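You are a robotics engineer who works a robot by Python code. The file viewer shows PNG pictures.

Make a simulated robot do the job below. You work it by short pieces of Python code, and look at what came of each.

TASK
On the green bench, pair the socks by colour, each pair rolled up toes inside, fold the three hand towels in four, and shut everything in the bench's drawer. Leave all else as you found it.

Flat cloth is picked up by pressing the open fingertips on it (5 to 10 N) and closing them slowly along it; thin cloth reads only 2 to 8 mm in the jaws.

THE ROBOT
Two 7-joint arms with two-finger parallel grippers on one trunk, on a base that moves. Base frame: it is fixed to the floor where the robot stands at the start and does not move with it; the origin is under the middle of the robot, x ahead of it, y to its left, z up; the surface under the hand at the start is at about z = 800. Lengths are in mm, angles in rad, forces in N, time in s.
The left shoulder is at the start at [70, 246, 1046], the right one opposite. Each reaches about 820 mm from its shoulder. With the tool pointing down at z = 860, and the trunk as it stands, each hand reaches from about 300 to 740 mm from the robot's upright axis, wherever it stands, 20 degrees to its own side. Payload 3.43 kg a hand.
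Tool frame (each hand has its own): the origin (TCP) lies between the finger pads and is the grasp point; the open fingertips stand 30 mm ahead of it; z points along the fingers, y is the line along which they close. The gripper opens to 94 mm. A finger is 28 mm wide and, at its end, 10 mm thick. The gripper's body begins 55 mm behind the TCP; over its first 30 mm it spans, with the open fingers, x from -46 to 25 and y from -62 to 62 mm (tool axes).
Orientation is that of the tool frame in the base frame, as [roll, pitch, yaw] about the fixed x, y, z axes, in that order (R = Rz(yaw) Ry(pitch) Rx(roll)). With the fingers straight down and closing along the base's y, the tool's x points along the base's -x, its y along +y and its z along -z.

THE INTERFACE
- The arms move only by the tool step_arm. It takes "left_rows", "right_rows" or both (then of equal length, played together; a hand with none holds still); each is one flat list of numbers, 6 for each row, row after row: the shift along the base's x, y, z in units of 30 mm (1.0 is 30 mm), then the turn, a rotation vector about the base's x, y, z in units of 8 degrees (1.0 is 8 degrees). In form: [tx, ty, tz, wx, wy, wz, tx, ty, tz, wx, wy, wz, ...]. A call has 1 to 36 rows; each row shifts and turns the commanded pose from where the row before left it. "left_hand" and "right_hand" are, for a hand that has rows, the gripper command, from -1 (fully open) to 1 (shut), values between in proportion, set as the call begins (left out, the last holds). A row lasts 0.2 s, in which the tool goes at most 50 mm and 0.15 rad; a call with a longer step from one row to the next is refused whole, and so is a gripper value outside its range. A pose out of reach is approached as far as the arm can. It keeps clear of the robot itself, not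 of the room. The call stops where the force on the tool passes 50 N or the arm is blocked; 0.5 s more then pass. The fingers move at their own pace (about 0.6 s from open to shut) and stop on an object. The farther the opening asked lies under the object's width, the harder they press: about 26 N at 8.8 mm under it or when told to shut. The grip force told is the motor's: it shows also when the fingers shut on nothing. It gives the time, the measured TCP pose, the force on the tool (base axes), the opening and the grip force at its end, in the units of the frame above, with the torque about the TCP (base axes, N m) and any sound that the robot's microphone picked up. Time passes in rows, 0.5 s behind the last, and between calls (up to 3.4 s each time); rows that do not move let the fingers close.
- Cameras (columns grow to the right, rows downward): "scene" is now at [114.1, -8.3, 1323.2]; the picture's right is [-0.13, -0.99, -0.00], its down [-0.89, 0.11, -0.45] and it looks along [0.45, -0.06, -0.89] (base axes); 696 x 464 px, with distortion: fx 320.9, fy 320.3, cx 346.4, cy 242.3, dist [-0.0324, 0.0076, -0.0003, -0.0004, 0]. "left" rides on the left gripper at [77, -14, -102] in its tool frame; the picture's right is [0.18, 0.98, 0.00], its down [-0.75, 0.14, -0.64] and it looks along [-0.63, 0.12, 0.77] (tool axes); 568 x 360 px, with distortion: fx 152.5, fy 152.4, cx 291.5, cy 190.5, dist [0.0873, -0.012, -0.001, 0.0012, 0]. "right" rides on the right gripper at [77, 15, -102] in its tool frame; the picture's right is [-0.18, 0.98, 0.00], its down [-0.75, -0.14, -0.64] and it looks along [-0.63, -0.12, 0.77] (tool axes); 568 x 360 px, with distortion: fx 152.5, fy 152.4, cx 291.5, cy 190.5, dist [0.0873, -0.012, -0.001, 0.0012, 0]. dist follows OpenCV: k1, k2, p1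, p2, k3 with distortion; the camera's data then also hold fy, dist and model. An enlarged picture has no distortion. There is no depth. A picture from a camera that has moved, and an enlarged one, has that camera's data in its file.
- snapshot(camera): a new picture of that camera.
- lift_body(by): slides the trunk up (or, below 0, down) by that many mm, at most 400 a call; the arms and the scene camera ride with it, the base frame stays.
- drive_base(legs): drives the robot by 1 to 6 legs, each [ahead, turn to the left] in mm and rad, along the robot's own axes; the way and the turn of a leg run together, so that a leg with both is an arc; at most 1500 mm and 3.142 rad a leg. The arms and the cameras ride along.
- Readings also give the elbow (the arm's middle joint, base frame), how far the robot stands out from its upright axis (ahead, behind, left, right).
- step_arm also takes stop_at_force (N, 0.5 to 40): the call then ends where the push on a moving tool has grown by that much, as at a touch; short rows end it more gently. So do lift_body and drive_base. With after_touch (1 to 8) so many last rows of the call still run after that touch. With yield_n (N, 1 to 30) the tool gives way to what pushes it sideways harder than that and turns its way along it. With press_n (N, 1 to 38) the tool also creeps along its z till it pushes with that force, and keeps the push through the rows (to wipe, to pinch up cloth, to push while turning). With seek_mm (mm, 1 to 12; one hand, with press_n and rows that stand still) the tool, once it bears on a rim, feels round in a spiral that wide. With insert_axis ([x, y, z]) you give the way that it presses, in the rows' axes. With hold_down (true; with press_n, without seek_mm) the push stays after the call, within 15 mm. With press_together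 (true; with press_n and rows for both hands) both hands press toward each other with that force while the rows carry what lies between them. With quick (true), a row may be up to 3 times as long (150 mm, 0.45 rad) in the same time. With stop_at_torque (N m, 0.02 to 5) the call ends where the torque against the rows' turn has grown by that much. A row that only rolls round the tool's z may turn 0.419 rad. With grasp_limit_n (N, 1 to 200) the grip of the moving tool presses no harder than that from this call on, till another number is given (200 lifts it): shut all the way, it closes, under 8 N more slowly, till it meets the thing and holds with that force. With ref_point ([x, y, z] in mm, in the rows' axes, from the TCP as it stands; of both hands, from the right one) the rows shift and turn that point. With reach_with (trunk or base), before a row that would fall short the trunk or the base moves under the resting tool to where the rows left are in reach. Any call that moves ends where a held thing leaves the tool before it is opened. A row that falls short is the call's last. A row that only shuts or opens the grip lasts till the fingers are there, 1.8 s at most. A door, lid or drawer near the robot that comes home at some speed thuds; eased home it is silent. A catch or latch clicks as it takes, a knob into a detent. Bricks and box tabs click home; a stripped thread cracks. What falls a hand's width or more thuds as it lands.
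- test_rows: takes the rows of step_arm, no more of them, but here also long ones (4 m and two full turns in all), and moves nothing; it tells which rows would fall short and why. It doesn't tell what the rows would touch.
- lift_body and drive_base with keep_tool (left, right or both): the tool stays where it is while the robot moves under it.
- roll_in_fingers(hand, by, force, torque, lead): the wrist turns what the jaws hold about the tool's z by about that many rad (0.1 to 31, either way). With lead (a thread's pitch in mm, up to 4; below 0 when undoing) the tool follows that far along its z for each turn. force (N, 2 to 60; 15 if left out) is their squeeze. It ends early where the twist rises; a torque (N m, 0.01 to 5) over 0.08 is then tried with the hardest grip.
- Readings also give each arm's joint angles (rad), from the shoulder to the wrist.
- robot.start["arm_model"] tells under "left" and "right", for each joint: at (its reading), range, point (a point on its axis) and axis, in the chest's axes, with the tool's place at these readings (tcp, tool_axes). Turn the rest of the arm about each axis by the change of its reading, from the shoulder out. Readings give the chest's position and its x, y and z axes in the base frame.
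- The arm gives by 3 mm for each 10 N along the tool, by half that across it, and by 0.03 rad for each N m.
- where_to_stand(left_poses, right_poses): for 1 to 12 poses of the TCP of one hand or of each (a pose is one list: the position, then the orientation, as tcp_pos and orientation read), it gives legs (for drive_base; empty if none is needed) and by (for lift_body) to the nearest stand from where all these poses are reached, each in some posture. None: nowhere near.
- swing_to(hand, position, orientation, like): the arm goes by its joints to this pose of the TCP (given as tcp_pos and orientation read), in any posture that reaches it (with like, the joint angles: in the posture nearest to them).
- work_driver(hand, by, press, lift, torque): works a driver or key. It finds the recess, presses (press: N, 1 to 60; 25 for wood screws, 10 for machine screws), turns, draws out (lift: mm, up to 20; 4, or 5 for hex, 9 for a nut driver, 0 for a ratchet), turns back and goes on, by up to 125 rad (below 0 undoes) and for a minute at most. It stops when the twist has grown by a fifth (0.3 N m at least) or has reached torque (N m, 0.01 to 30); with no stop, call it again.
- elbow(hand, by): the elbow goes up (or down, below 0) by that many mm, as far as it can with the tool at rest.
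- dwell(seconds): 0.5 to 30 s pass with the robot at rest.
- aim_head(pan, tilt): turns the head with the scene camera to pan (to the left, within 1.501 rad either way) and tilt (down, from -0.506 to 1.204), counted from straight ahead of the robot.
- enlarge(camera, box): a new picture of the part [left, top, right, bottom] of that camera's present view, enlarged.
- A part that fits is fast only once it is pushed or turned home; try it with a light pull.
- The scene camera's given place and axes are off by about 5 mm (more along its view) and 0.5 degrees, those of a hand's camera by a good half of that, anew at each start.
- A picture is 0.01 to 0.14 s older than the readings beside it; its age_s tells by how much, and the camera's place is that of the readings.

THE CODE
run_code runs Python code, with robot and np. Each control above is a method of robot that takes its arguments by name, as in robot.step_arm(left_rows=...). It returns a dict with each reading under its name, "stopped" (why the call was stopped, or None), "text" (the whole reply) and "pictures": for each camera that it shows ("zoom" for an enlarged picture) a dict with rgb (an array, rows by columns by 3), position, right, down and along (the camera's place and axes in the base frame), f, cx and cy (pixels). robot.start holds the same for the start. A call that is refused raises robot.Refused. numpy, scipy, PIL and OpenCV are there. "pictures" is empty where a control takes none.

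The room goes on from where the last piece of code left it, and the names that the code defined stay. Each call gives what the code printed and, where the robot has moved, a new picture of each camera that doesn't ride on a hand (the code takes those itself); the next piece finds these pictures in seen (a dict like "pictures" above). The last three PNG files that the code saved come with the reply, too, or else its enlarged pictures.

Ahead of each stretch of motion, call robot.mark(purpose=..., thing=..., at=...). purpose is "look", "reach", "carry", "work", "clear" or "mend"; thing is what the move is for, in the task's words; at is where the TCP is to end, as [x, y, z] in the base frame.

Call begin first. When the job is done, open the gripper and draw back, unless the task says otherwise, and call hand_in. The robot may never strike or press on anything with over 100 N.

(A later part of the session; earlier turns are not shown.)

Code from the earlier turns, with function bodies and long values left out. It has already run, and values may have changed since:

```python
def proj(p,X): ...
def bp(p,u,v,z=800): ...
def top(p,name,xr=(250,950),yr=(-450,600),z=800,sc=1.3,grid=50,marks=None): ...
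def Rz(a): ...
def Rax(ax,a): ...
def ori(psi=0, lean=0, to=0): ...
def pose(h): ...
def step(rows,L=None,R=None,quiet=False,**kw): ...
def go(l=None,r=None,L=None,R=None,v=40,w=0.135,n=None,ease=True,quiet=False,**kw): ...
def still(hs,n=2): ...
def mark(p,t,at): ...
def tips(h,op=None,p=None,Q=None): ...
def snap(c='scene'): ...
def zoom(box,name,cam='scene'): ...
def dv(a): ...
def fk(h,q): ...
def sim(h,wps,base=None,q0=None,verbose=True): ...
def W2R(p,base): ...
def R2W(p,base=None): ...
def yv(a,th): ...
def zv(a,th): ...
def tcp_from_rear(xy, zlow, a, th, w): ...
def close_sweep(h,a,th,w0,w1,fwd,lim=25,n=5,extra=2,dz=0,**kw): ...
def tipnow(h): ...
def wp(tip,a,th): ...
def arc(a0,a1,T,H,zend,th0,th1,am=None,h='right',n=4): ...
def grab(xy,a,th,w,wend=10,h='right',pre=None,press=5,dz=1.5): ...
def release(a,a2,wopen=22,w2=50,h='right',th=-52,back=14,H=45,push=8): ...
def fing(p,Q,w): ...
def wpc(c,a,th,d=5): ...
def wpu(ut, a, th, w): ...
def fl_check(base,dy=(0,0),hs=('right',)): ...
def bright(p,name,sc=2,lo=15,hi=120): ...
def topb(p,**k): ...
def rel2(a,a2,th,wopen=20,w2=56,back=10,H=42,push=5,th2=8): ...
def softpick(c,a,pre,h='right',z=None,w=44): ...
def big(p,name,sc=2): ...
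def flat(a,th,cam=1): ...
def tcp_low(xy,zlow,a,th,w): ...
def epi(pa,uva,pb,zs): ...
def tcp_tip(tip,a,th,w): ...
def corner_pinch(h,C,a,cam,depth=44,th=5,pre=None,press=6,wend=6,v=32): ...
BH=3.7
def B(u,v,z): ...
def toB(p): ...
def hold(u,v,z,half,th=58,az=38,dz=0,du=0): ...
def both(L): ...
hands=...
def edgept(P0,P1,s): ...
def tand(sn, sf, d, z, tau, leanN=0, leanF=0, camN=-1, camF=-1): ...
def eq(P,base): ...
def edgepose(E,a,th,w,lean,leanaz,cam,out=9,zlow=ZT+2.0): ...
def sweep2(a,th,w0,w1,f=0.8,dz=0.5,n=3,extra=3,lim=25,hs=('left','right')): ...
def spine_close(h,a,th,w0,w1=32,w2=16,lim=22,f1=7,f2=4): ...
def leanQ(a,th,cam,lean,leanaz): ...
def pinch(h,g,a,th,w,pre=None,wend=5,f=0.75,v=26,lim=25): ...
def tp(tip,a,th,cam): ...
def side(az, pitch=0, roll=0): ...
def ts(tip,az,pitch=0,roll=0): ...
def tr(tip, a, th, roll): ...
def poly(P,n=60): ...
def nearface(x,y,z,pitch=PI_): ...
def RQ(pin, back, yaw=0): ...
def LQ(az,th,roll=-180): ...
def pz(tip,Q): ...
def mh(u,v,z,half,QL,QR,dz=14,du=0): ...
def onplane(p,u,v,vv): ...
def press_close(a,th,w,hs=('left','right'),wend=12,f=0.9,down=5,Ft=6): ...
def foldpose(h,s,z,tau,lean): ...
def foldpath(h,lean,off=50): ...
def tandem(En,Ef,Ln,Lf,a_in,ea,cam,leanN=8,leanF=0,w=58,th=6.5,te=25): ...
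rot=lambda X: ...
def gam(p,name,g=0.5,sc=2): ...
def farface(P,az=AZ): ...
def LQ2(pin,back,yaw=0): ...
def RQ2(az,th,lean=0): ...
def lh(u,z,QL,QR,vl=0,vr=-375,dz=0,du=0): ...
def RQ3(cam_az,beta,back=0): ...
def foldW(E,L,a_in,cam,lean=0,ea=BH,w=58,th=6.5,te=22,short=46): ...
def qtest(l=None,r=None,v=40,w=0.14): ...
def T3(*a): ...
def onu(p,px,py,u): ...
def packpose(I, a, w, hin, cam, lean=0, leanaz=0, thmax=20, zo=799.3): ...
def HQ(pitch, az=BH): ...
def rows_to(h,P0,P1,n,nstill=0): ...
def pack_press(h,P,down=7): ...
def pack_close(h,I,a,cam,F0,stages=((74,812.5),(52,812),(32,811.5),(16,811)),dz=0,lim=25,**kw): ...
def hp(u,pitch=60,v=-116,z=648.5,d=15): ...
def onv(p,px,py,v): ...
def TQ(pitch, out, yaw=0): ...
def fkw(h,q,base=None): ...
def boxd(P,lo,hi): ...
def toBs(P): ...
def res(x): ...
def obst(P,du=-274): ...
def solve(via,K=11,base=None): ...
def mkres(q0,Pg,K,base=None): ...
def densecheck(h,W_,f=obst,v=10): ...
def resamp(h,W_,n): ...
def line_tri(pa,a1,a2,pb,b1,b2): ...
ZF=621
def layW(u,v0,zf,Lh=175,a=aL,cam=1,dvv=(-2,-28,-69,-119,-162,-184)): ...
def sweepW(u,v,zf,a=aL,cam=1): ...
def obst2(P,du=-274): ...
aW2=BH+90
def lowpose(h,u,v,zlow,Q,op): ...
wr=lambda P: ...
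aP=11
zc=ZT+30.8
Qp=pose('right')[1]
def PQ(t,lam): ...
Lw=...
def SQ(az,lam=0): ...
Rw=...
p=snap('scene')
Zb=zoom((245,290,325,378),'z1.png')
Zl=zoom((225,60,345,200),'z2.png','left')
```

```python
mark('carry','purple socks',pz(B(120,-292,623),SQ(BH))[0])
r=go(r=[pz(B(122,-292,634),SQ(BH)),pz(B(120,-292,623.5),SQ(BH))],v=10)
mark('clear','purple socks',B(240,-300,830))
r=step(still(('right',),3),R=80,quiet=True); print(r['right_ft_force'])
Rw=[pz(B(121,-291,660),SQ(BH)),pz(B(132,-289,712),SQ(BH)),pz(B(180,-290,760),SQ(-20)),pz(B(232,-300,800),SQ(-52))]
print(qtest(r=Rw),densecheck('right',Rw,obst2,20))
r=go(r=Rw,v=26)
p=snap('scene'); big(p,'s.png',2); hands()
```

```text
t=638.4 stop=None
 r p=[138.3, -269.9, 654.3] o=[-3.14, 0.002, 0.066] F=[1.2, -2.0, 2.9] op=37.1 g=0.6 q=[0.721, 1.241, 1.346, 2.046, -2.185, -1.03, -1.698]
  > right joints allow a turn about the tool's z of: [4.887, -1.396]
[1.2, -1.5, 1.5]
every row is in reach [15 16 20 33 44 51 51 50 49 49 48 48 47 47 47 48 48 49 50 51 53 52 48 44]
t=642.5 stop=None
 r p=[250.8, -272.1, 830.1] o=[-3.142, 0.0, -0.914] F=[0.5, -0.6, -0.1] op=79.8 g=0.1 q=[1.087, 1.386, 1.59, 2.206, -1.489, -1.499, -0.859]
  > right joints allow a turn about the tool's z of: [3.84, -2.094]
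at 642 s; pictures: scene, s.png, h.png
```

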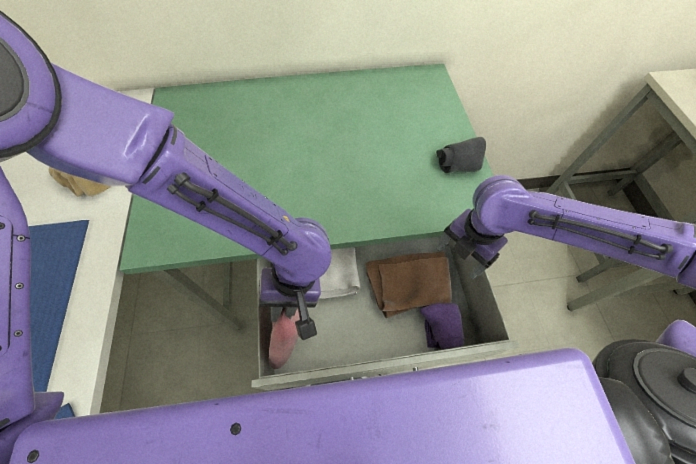

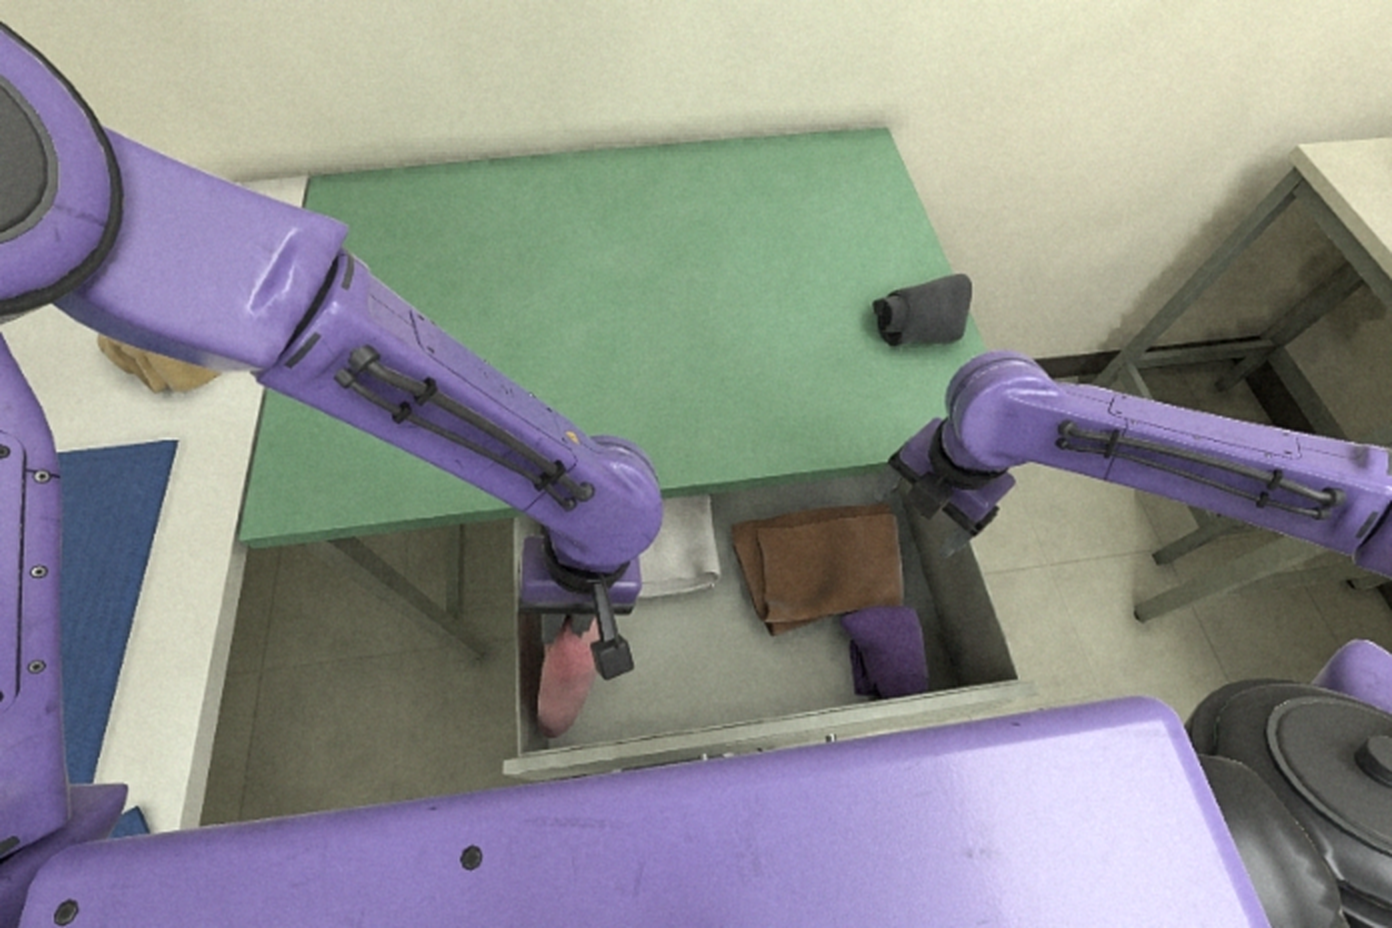

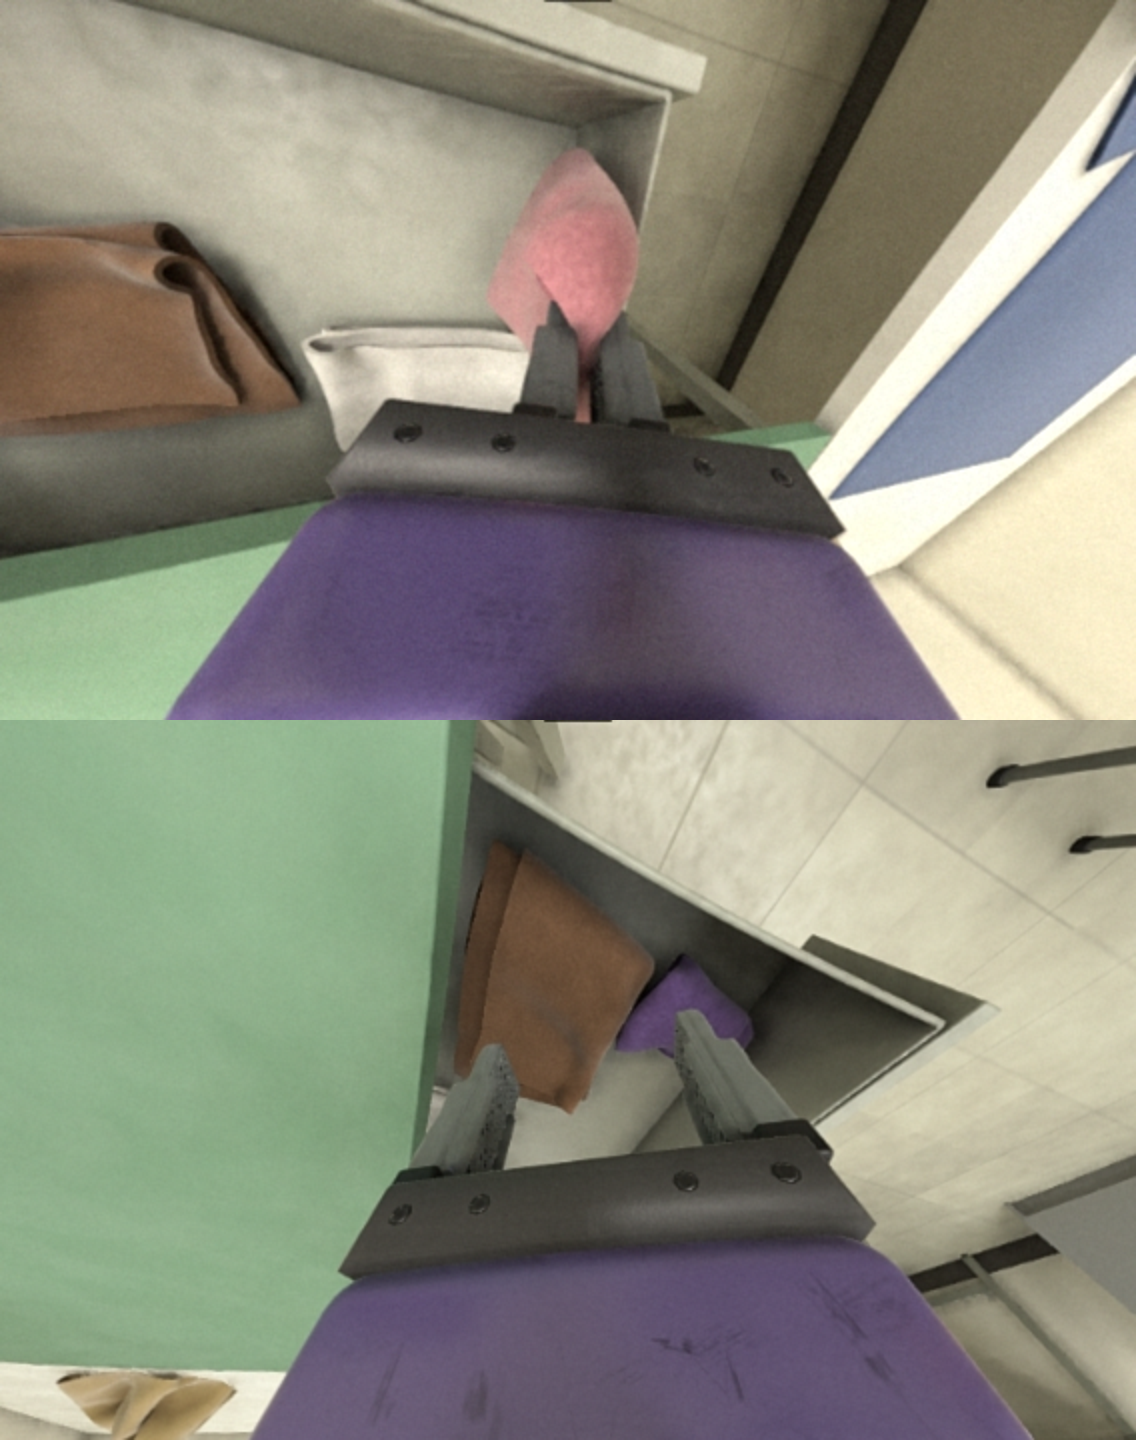

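```python
print('tip',toB(tipnow('left')))
for z in(650,680,720,760,800): print(z,'corner',toB(bp(Zl,176,222,z)).round(0),proj(Zb,bp(Zl,176,222,z)).round(0),'| bottom',toB(bp(Zl,291,35,z)).round(0),proj(Zb,bp(Zl,291,35,z)).round(0))
Zb2=zoom((270,295,325,350),'z1.png'); Zr=zoom((400,290,480,360),'z3.png')
```

```text
tip [153.26864151  87.95288773 829.53211115]
650 corner [196.  57. 650.] [448. 134.] | bottom [ 71. 132. 650.] [301. 435.]
680 corner [186.  55. 680.] [448. 137.] | bottom [ 73. 122. 680.] [311. 419.]
720 corner [173.  52. 720.] [447. 142.] | bottom [ 77. 110. 720.] [324. 396.]
760 corner [161.  49. 760.] [447. 148.] | bottom [ 80.  97. 760.] [339. 371.]
800 corner [148.  46. 800.] [447. 154.] | bottom [ 83.  84. 800.] [355. 343.]
at 642 s; pictures: z1.png, z3.png
```

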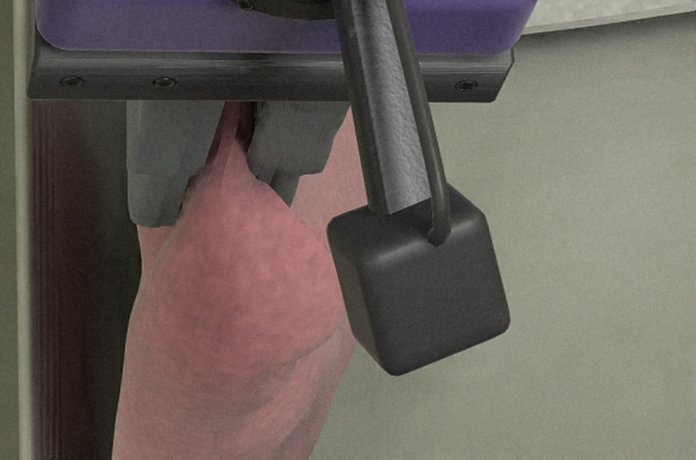

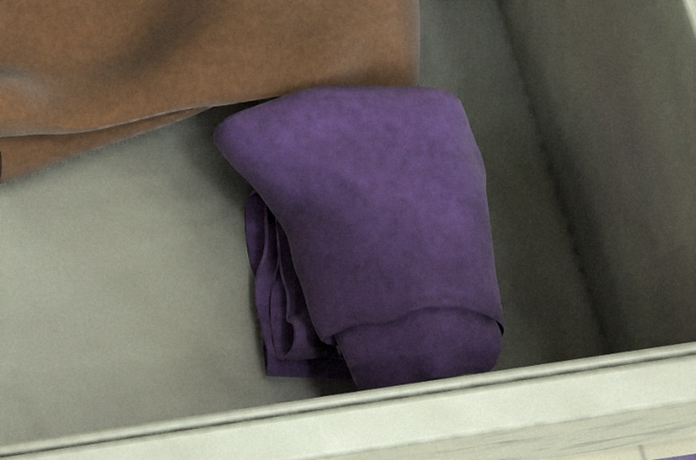

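```python
Ip2=B(153,-62,0)
def pk2(w_,h_,zo): 
    return packpose(Ip2,aW2,w_,h_,-1,lean=11,leanaz=BH+180,zo=zo)
Pf=pk2(16,ZF+13,ZF); print(toB(Pf[0]+30*Pf[1][:,2]))
Ly=[pz(B(u_,v_,z_),PQ(t_,l_)) for u_,v_,z_,t_,l_ in[(156,98,806,19,9),(156,78,783,20,9),(155,40,760,20,10),(154,-6,724,20,10),(153,-46,682,20,11),(153,-66,654,20,11)]]+[(Pf[0]+[0,0,5],Pf[1])]
Po=[pk2(36,ZF+14.5,ZF+3),pk2(70,ZF+15,ZF+4)]
cb_=np.array([522,-336,0.]); ab=6
Rw=[pz(B(262,-312,838),SQ(-64)),pz(B(310,-330,872),SQ(-76)),pz(B(370,-350,895),ori(ab+90,3,ab)),pz(B(420,-368,900),ori(ab+90,6,ab)),pz(B(455,-378,898),ori(ab+90,7,ab)),pz(B(478,-381,894),ori(ab+90,7,ab)),(cb_-10*dv(ab)+[0,0,zc+84],ori(ab+90,7,ab))]
print(qtest(l=Ly,r=Rw)); print(qtest(l=Ly+Po)); print(densecheck('left',Ly+Po,obst2,20)); print(densecheck('right',Rw,obst2,20))
```

```text
[152.47791584 -69.51754097 633.98543578]
every row is in reach
every row is in reach
[60 48 49 60 75 80 80 80 69 56 43 30 20 19 19 19 19 19]
[39 36 36 39 45 53 61 69 77 84 90 94 96 96 96 94 91 81]
at 642 s; pictures: scene
```

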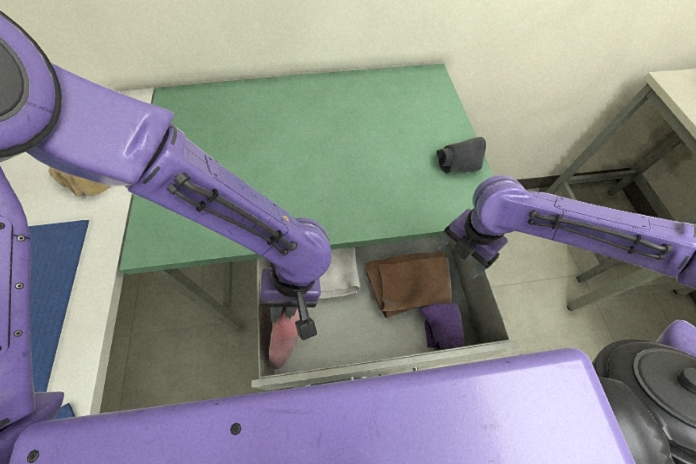

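```python
mark('carry','pink towel',Ly[-1][0])
r=go(l=Ly,r=Rw,R=94,v=17)
Za=zoom((260,270,400,380),'z1.png'); hands()
```

```text
t=647.4 stop=None
 l p=[162.5, -56.9, 667.3] o=[2.791, -0.187, -3.072] F=[-2.2, 3.9, -0.5] op=13.4 g=24.9 q=[1.107, -0.335, 0.948, 1.047, -1.11, -1.59, 1.958]
 r p=[511.5, -336.8, 914.8] o=[-3.023, -0.003, -1.461] F=[0.4, 0.4, 0.1] op=93.8 g=0.1 q=[1.307, 0.871, 1.803, 1.182, -1.251, -1.703, -0.81]
  > left joints allow a turn about the tool's z of: [5.061, -0.698] | right joints allow a turn about the tool's z of: [3.84, -2.094]
at 647 s; pictures: scene, z1.png, h.png
```

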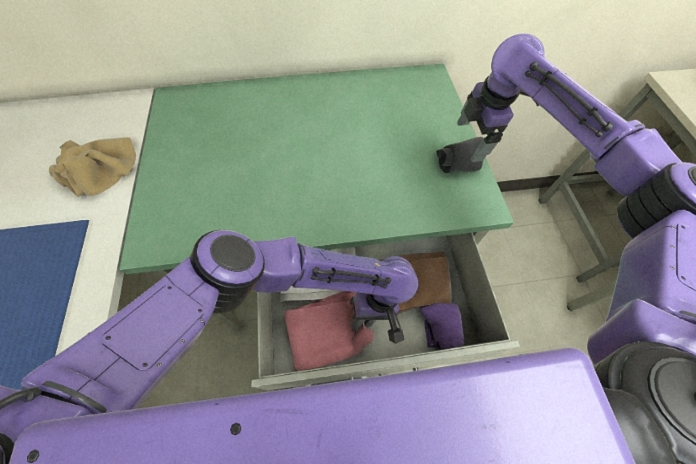

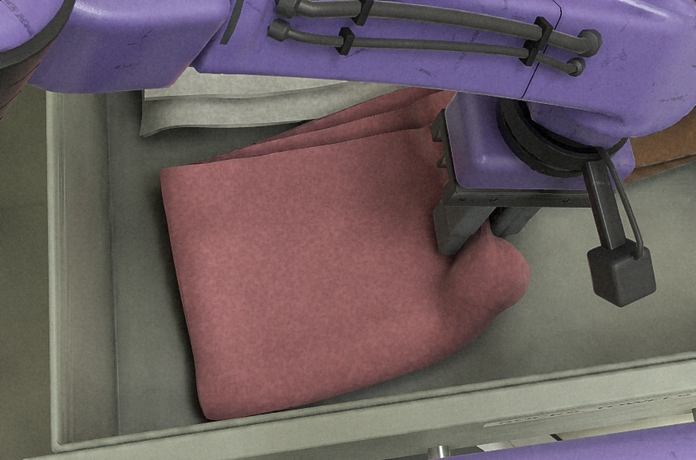

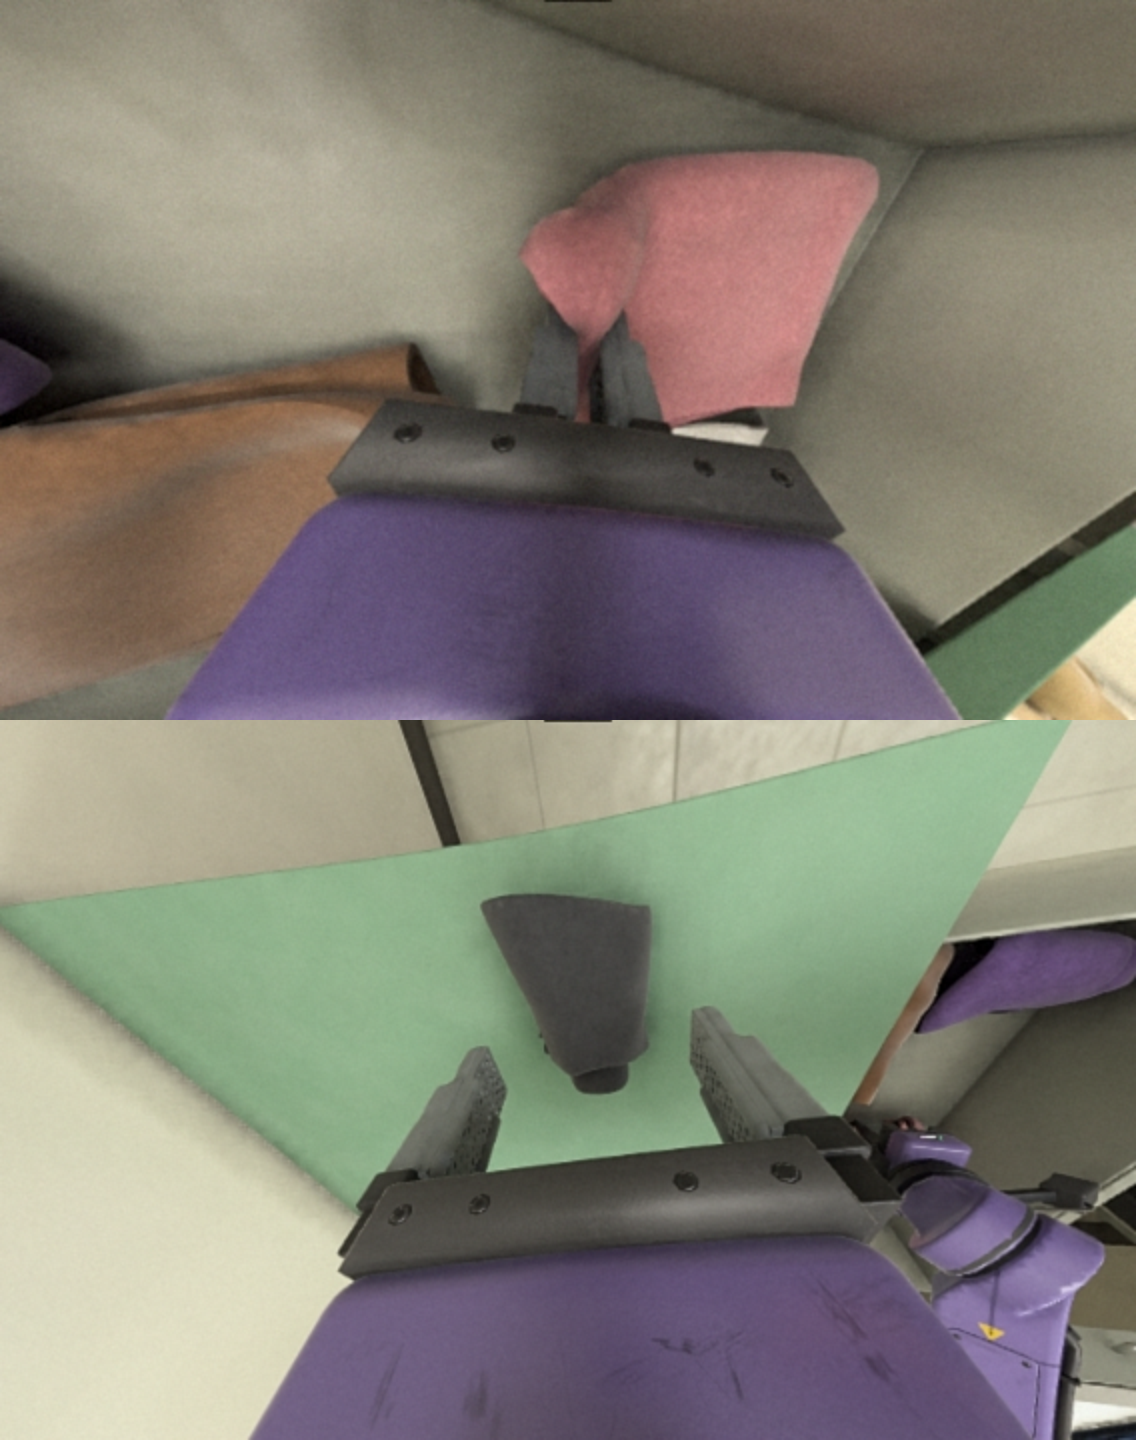

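```python
Pc=(Pf[0]+[0,0,5],Pf[1])
Ip2=B(142,-56,0); a2=aW2-4
def pk2(w_,h_,zo): return packpose(Ip2,a2,w_,h_,-1,lean=14,leanaz=BH+180,zo=zo)
Pn=pk2(16,ZF+15.5,ZF+3); Po=[pk2(38,ZF+14.5,ZF+3),pk2(72,ZF+15,ZF+4)]
Pu=[(Po[1][0]+[2,0,25],Po[1][1]),pz(B(160,-60,700),PQ(6,10))]
print(qtest(l=[Pn]+Po+Pu),densecheck('left',[Pn]+Po+Pu,obst2,10))
mark('clear','pink towel',Pu[-1][0])
r=step({'left':rows_to('left',Pc,Pn,2)},quiet=True); print(r['left_ft_force'])
r=step({'left':rows_to('left',Pn,Po[0],2)},L=38,quiet=True); print(r['left_ft_force'],tips('left')[:,2].round(0))
r=step({'left':rows_to('left',Po[0],Po[1],2)},L=72,quiet=True); print(r['left_ft_force'],tips('left')[:,2].round(0))
r=go(l=Pu,v=16)
Za=zoom((260,270,400,380),'z1.png'); hands()
```

```text
every row is in reach [12 11 11 11 11 11 12 18 28 35 41 48 54 60 66]
[-0.6, 2.6, 0.0]
[-1.9, 3.7, -1.9] [628. 634. 625. 632. 636. 643. 638. 645.]
[-1.4, 3.2, -1.7] [628. 635. 627. 634. 637. 644. 638. 645.]
t=652.6 stop=None
 l p=[168.4, -38.7, 729.3] o=[3.04, -0.171, -3.079] F=[-1.4, 2.9, -3.4] op=71.6 g=0.1 q=[1.309, -0.038, 1.058, 1.539, -1.262, -1.37, 2.016]
  > left joints allow a turn about the tool's z of: [5.061, -1.222]
at 653 s; pictures: scene, z1.png, h.png
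```

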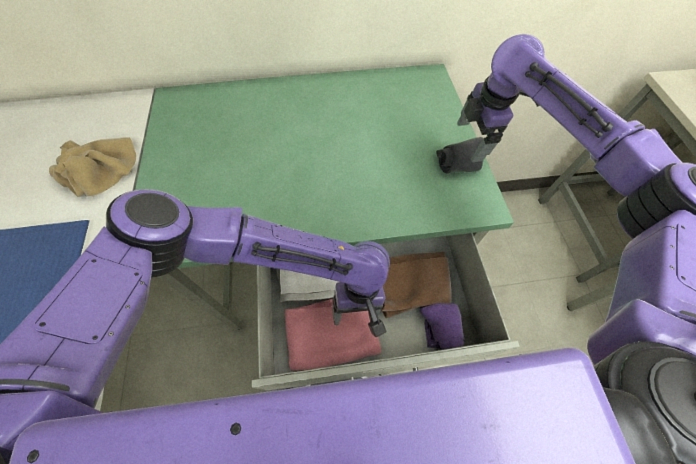

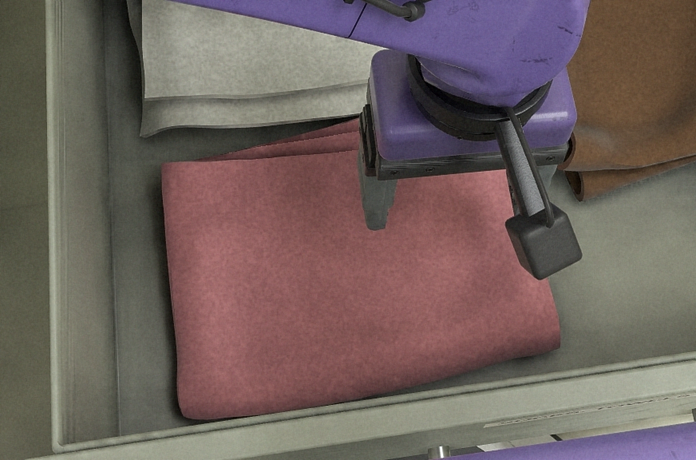

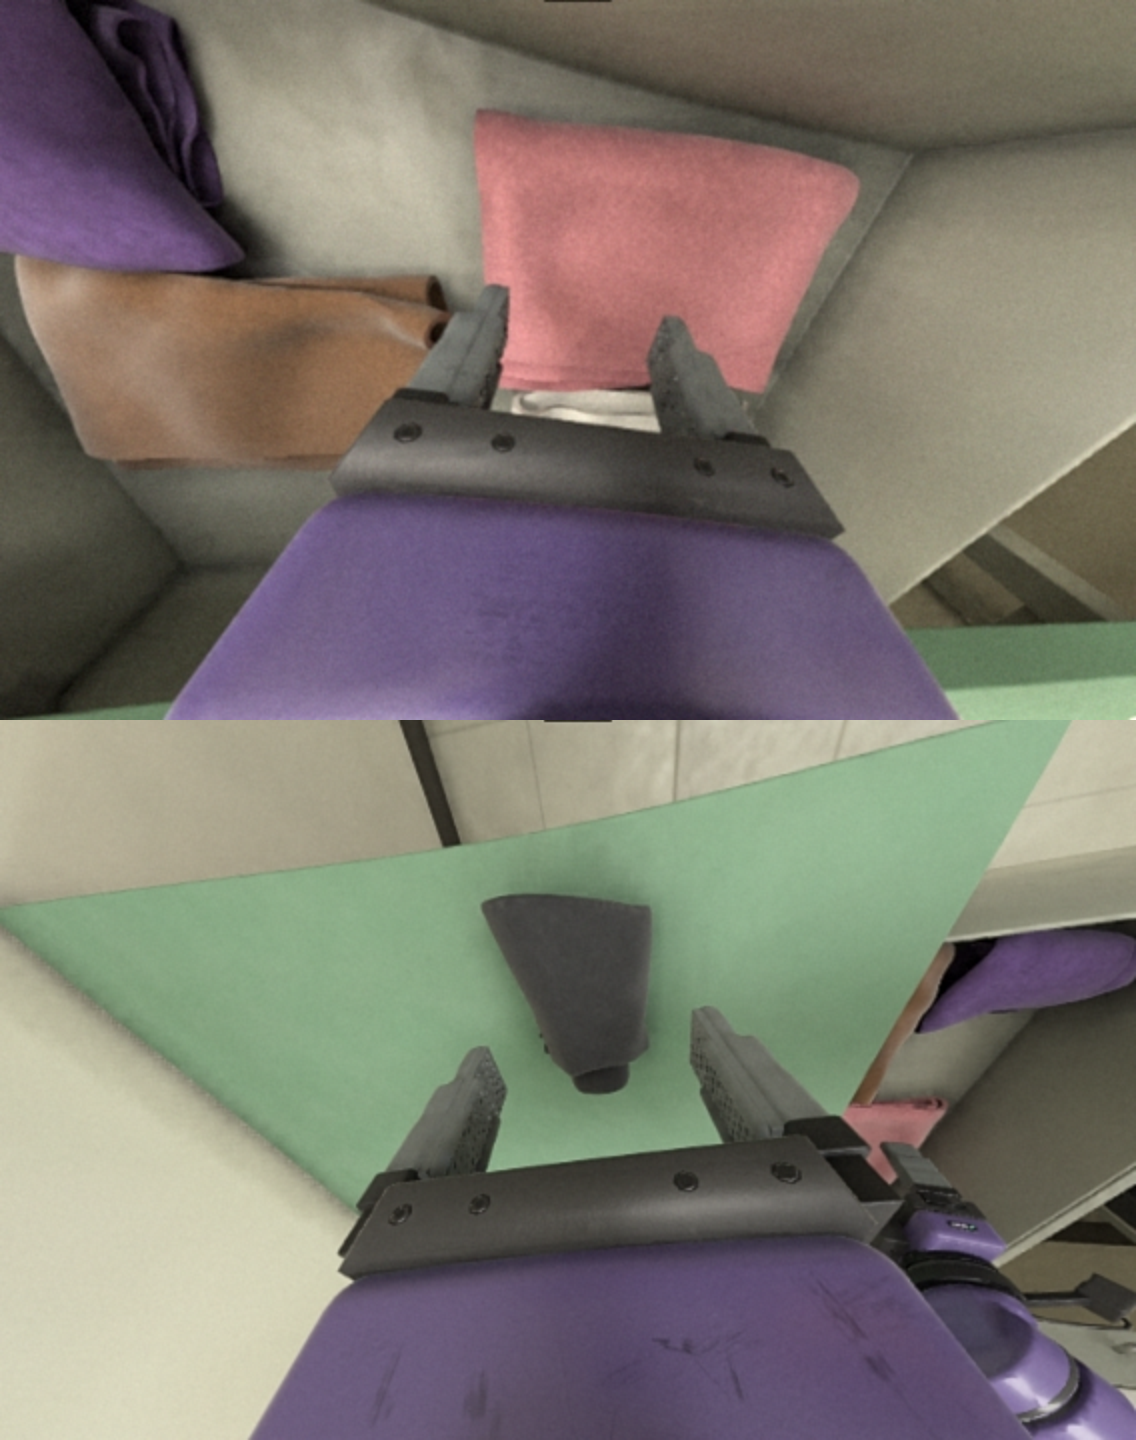

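```python
Zl=zoom((0,0,190,150),'z1.png','left'); Zr=zoom((220,75,350,200),None,'right'); top(Zr,'t2.png',xr=(450,610),yr=(-420,-240),z=828,sc=4,grid=20)
Zs=zoom((425,125,500,185),'z3.png')
```

```text
at 653 s; pictures: z1.png, t2.png, z3.png
```

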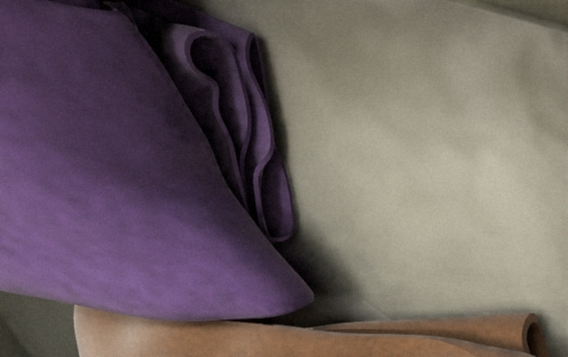

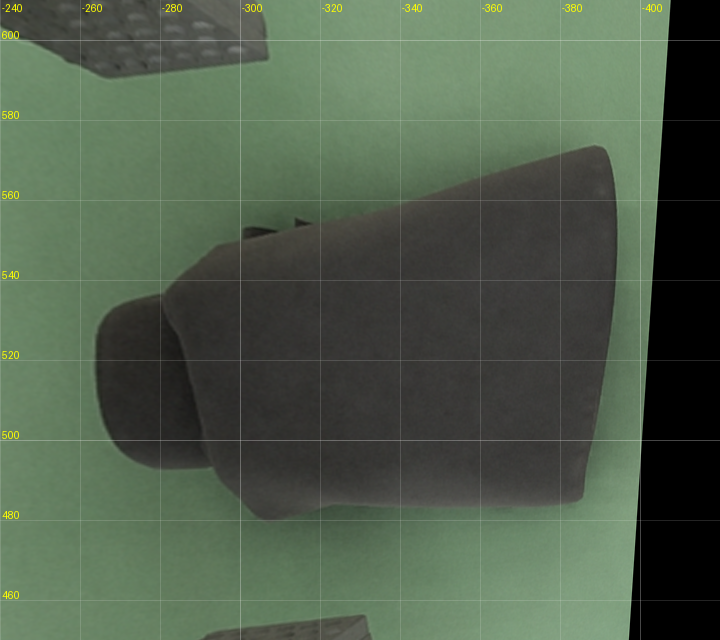

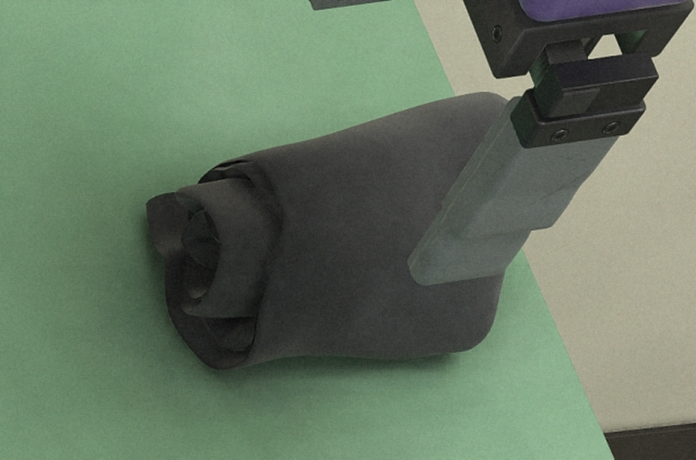

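```python
c=np.array([522,-333,0.]); a=6
Rw=[(c-8*dv(a)+[0,0,zc+58],ori(a+90,6,a)),(c-6*dv(a)+[0,0,zc+36],ori(a+90,5,a)),(c-4*dv(a)+[0,0,zc+14],ori(a+90,3,a)),(c+[0,0,zc+0.5],ori(a+90,0,a))]
Lw=[pz(B(175,-40,775),PQ(4,6)),pz(B(215,60,850),Rz(-6)@PQ(2,2)),pz(B(275,190,915),Rz(-14)@PQ(0,-2)),pz(B(320,280,950),Rz(-20)@PQ(0,-5))]
t=qtest(l=Lw,r=Rw); print(t,densecheck('left',Lw,obst2,25))
if t.startswith('every'):
    mark('reach','black socks',Rw[-1][0])
    r=go(l=Lw,r=Rw,R=94,v=34)
    hands('h0.png')
    r=step({'right':np.zeros((4,6))},R=39,grasp_limit_n=12)
    Qp=pose('right')[1]
    mark('carry','black socks',B(130,-186,653))
    r=go(r=[(c+[-2,0,zc+22],Qp),(c+[-30,6,zc+52],Qp)],v=16)
    Zs=zoom((420,120,510,190),'z3.png'); Za=zoom((260,235,480,375),'z1.png')
```

```text
every row is in reach [ 83  84  89  97 103  97  92  89  88  89  92  97 102 109 117 126 133 140
 148]
t=656.1 stop=None
 l p=[299.0, 313.6, 979.4] o=[-3.14, 0.082, 2.857] F=[0.0, 1.9, -3.0] op=71.6 g=0.0 q=[1.899, 1.246, 1.213, 2.094, -1.03, -1.688, 1.004]
 r p=[522.9, -333.2, 832.1] o=[3.138, -0.002, -1.468] F=[0.9, 0.3, 0.8] op=93.8 g=0.0 q=[1.241, 0.641, 1.752, 0.794, -1.253, -1.648, -0.976]
  > left joints allow a turn about the tool's z of: [4.014, -2.094] | right joints allow a turn about the tool's z of: [4.014, -1.92]
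t=659.8 stop=None
 r p=[522.6, -333.3, 832.3] o=[3.138, -0.004, -1.468] F=[1.1, -0.2, 1.5] op=38.2 g=2.4 q=[1.243, 0.641, 1.749, 0.792, -1.251, -1.648, -0.976]
  > right joints allow a turn about the tool's z of: [4.014, -1.92]
t=661.3 stop=None
 r p=[492.0, -327.2, 882.5] o=[3.14, -0.004, -1.468] F=[0.7, 0.2, 0.2] op=37.8 g=0.7 q=[1.271, 0.829, 1.777, 1.145, -1.199, -1.775, -0.763]
  > right joints allow a turn about the tool's z of: [3.84, -2.269]
at 661 s; pictures: scene, h0.png, z3.png, z1.png
```

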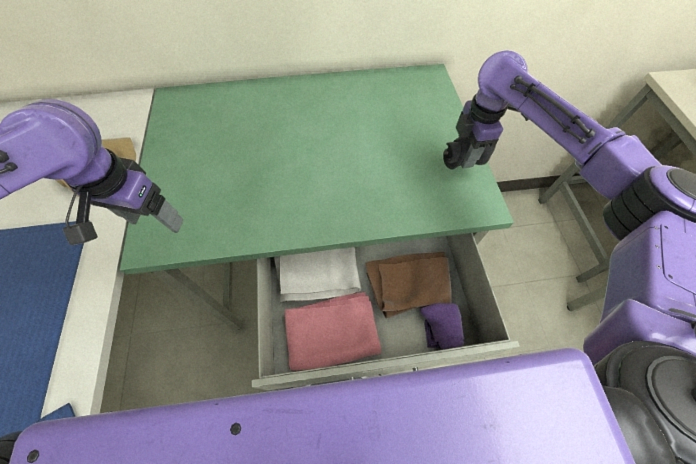

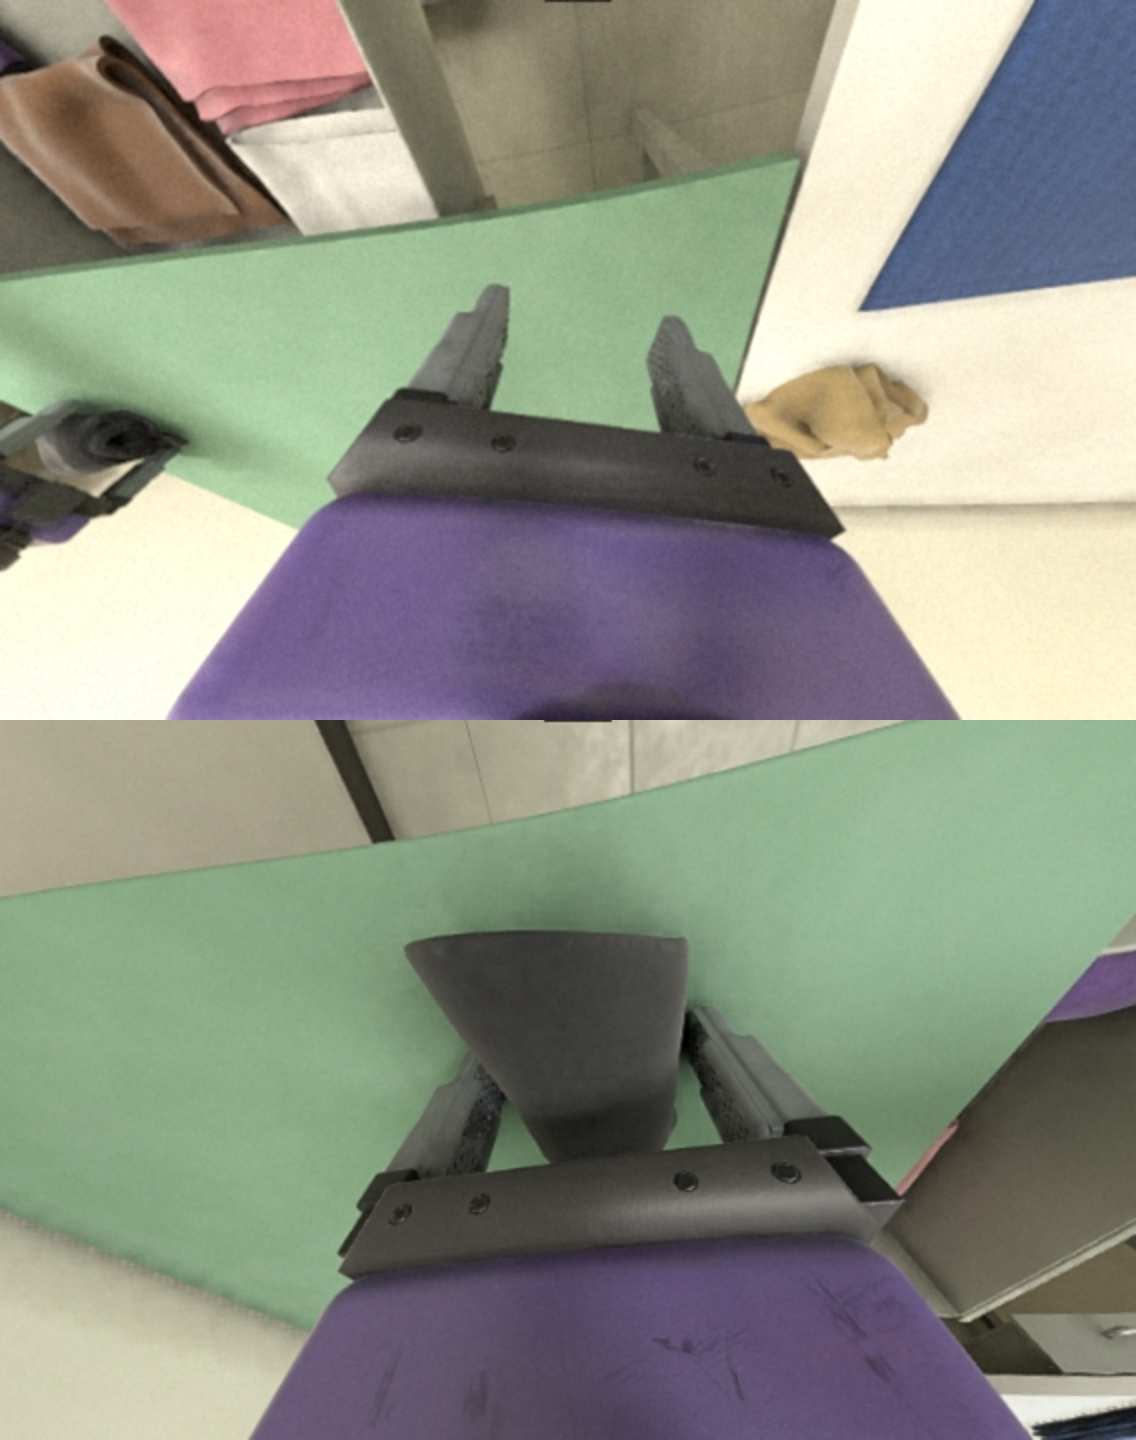

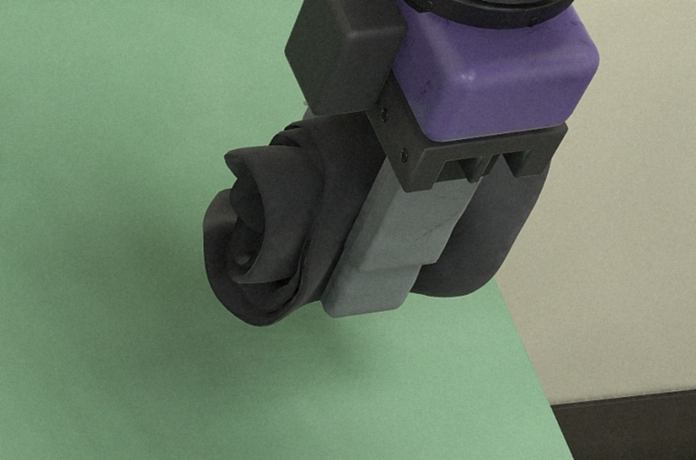

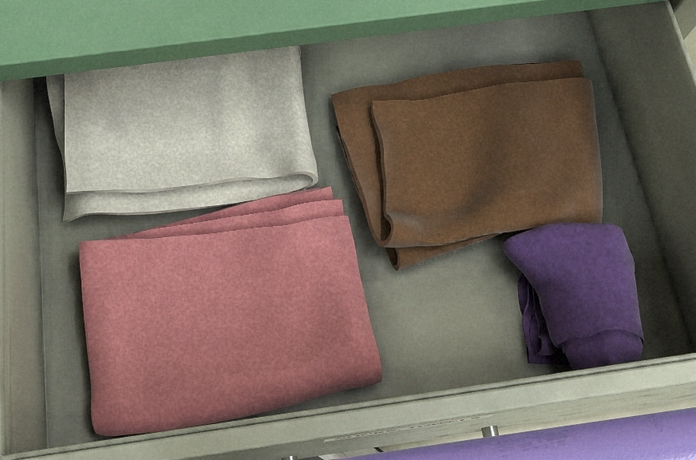

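```python
top(Za,'t1.png',xr=(50,400),yr=(-350,170),z=632,sc=2.2,grid=50)
for nm,uv,z in[('pink near-right',(381,380),630),('pink far-right L1',(331,187),628),('pink L3',(342,200),633),('pink L4',(348,215),637),('brown near-left',(397,269),628),('brown near mid',(480,236),632),('purple cuff',(528,360),626),('purple cuff2',(518,280),630),('purple tip',(503,240),665),('brown L3',(333,95),630),('brown L4',(372,100),638),('brown L1',(336,125),624)]:
    print(nm,toB(bp(Za,*uv,z)).round(0))
```

```text
pink near-right [  85. -117.  630.]
pink far-right L1 [ 243. -104.  628.]
pink L3 [ 229. -111.  633.]
pink L4 [ 214. -113.  637.]
brown near-left [ 167. -146.  628.]
brown near mid [ 184. -218.  632.]
purple cuff [  84. -234.  626.]
purple cuff2 [ 145. -240.  630.]
purple tip [ 170. -226.  665.]
brown L3 [ 324. -120.  630.]
brown L4 [ 312. -151.  638.]
brown L1 [ 299. -119.  624.]
at 661 s; pictures: t1.png
```

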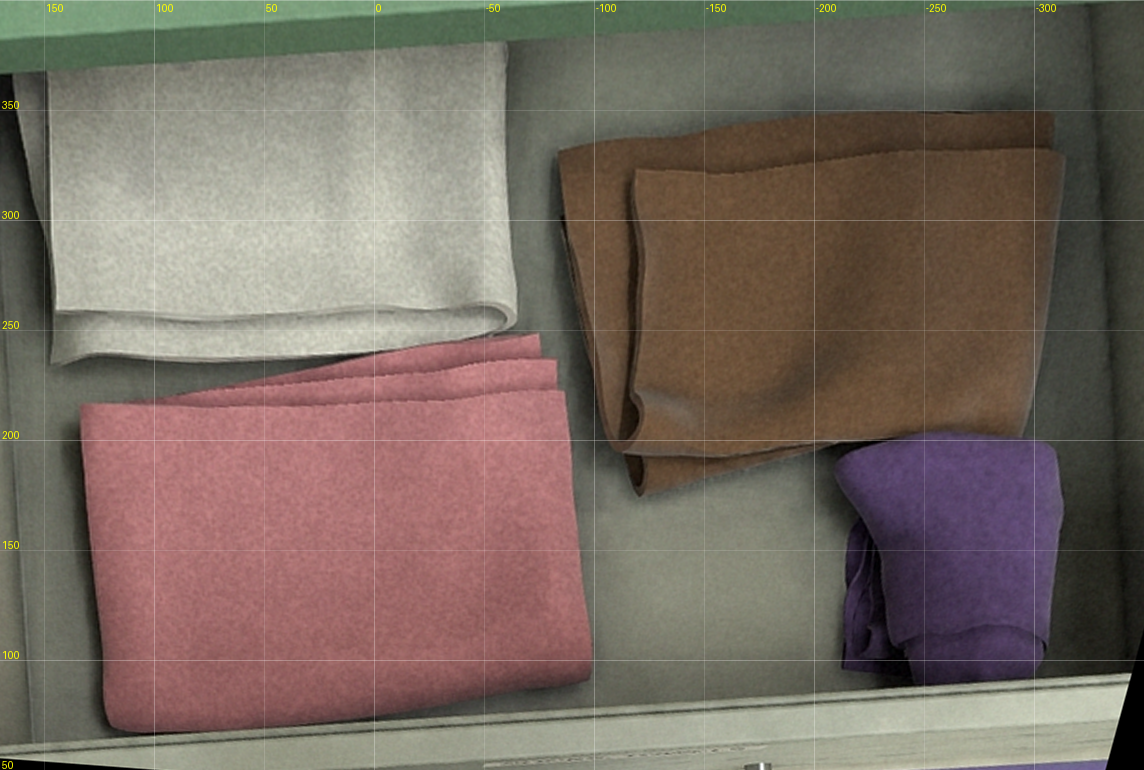

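```python
Rw=[pz(B(385,-325,864),SQ(-76)),pz(B(295,-268,850),SQ(-56)),pz(B(230,-222,812),SQ(-33)),pz(B(185,-192,762),SQ(-12)),pz(B(150,-180,712),SQ(BH)),pz(B(133,-178,674),SQ(BH)),pz(B(128,-178,646),SQ(BH))]
t=qtest(r=Rw+[pz(B(127,-178,623),SQ(BH))]); print(t,densecheck('right',Rw,obst2,20))
if t.startswith('every'):
    mark('carry','black socks',pz(B(127,-178,623),SQ(BH))[0])
    r=go(r=Rw,v=25,w=0.12)
    Za=zoom((350,280,480,375),'z1.png'); hands()
```

```text
every row is in reach [55 58 61 62 63 63 61 60 57 55 52 49 46 43 39 37 37 39 43 48 54 60 67 74
 80 87 85 79 74 70 66 64 58 45 31 26 23]
t=666.2 stop=None
 r p=[139.1, -156.4, 676.2] o=[-3.14, 0.005, 0.061] F=[0.8, -1.9, -0.8] op=37.7 g=0.9 q=[0.728, 0.962, 1.396, 2.094, -2.107, -1.356, -1.375]
  > right joints allow a turn about the tool's z of: [4.712, -3.142]
at 666 s; pictures: scene, z1.png, h.png
```

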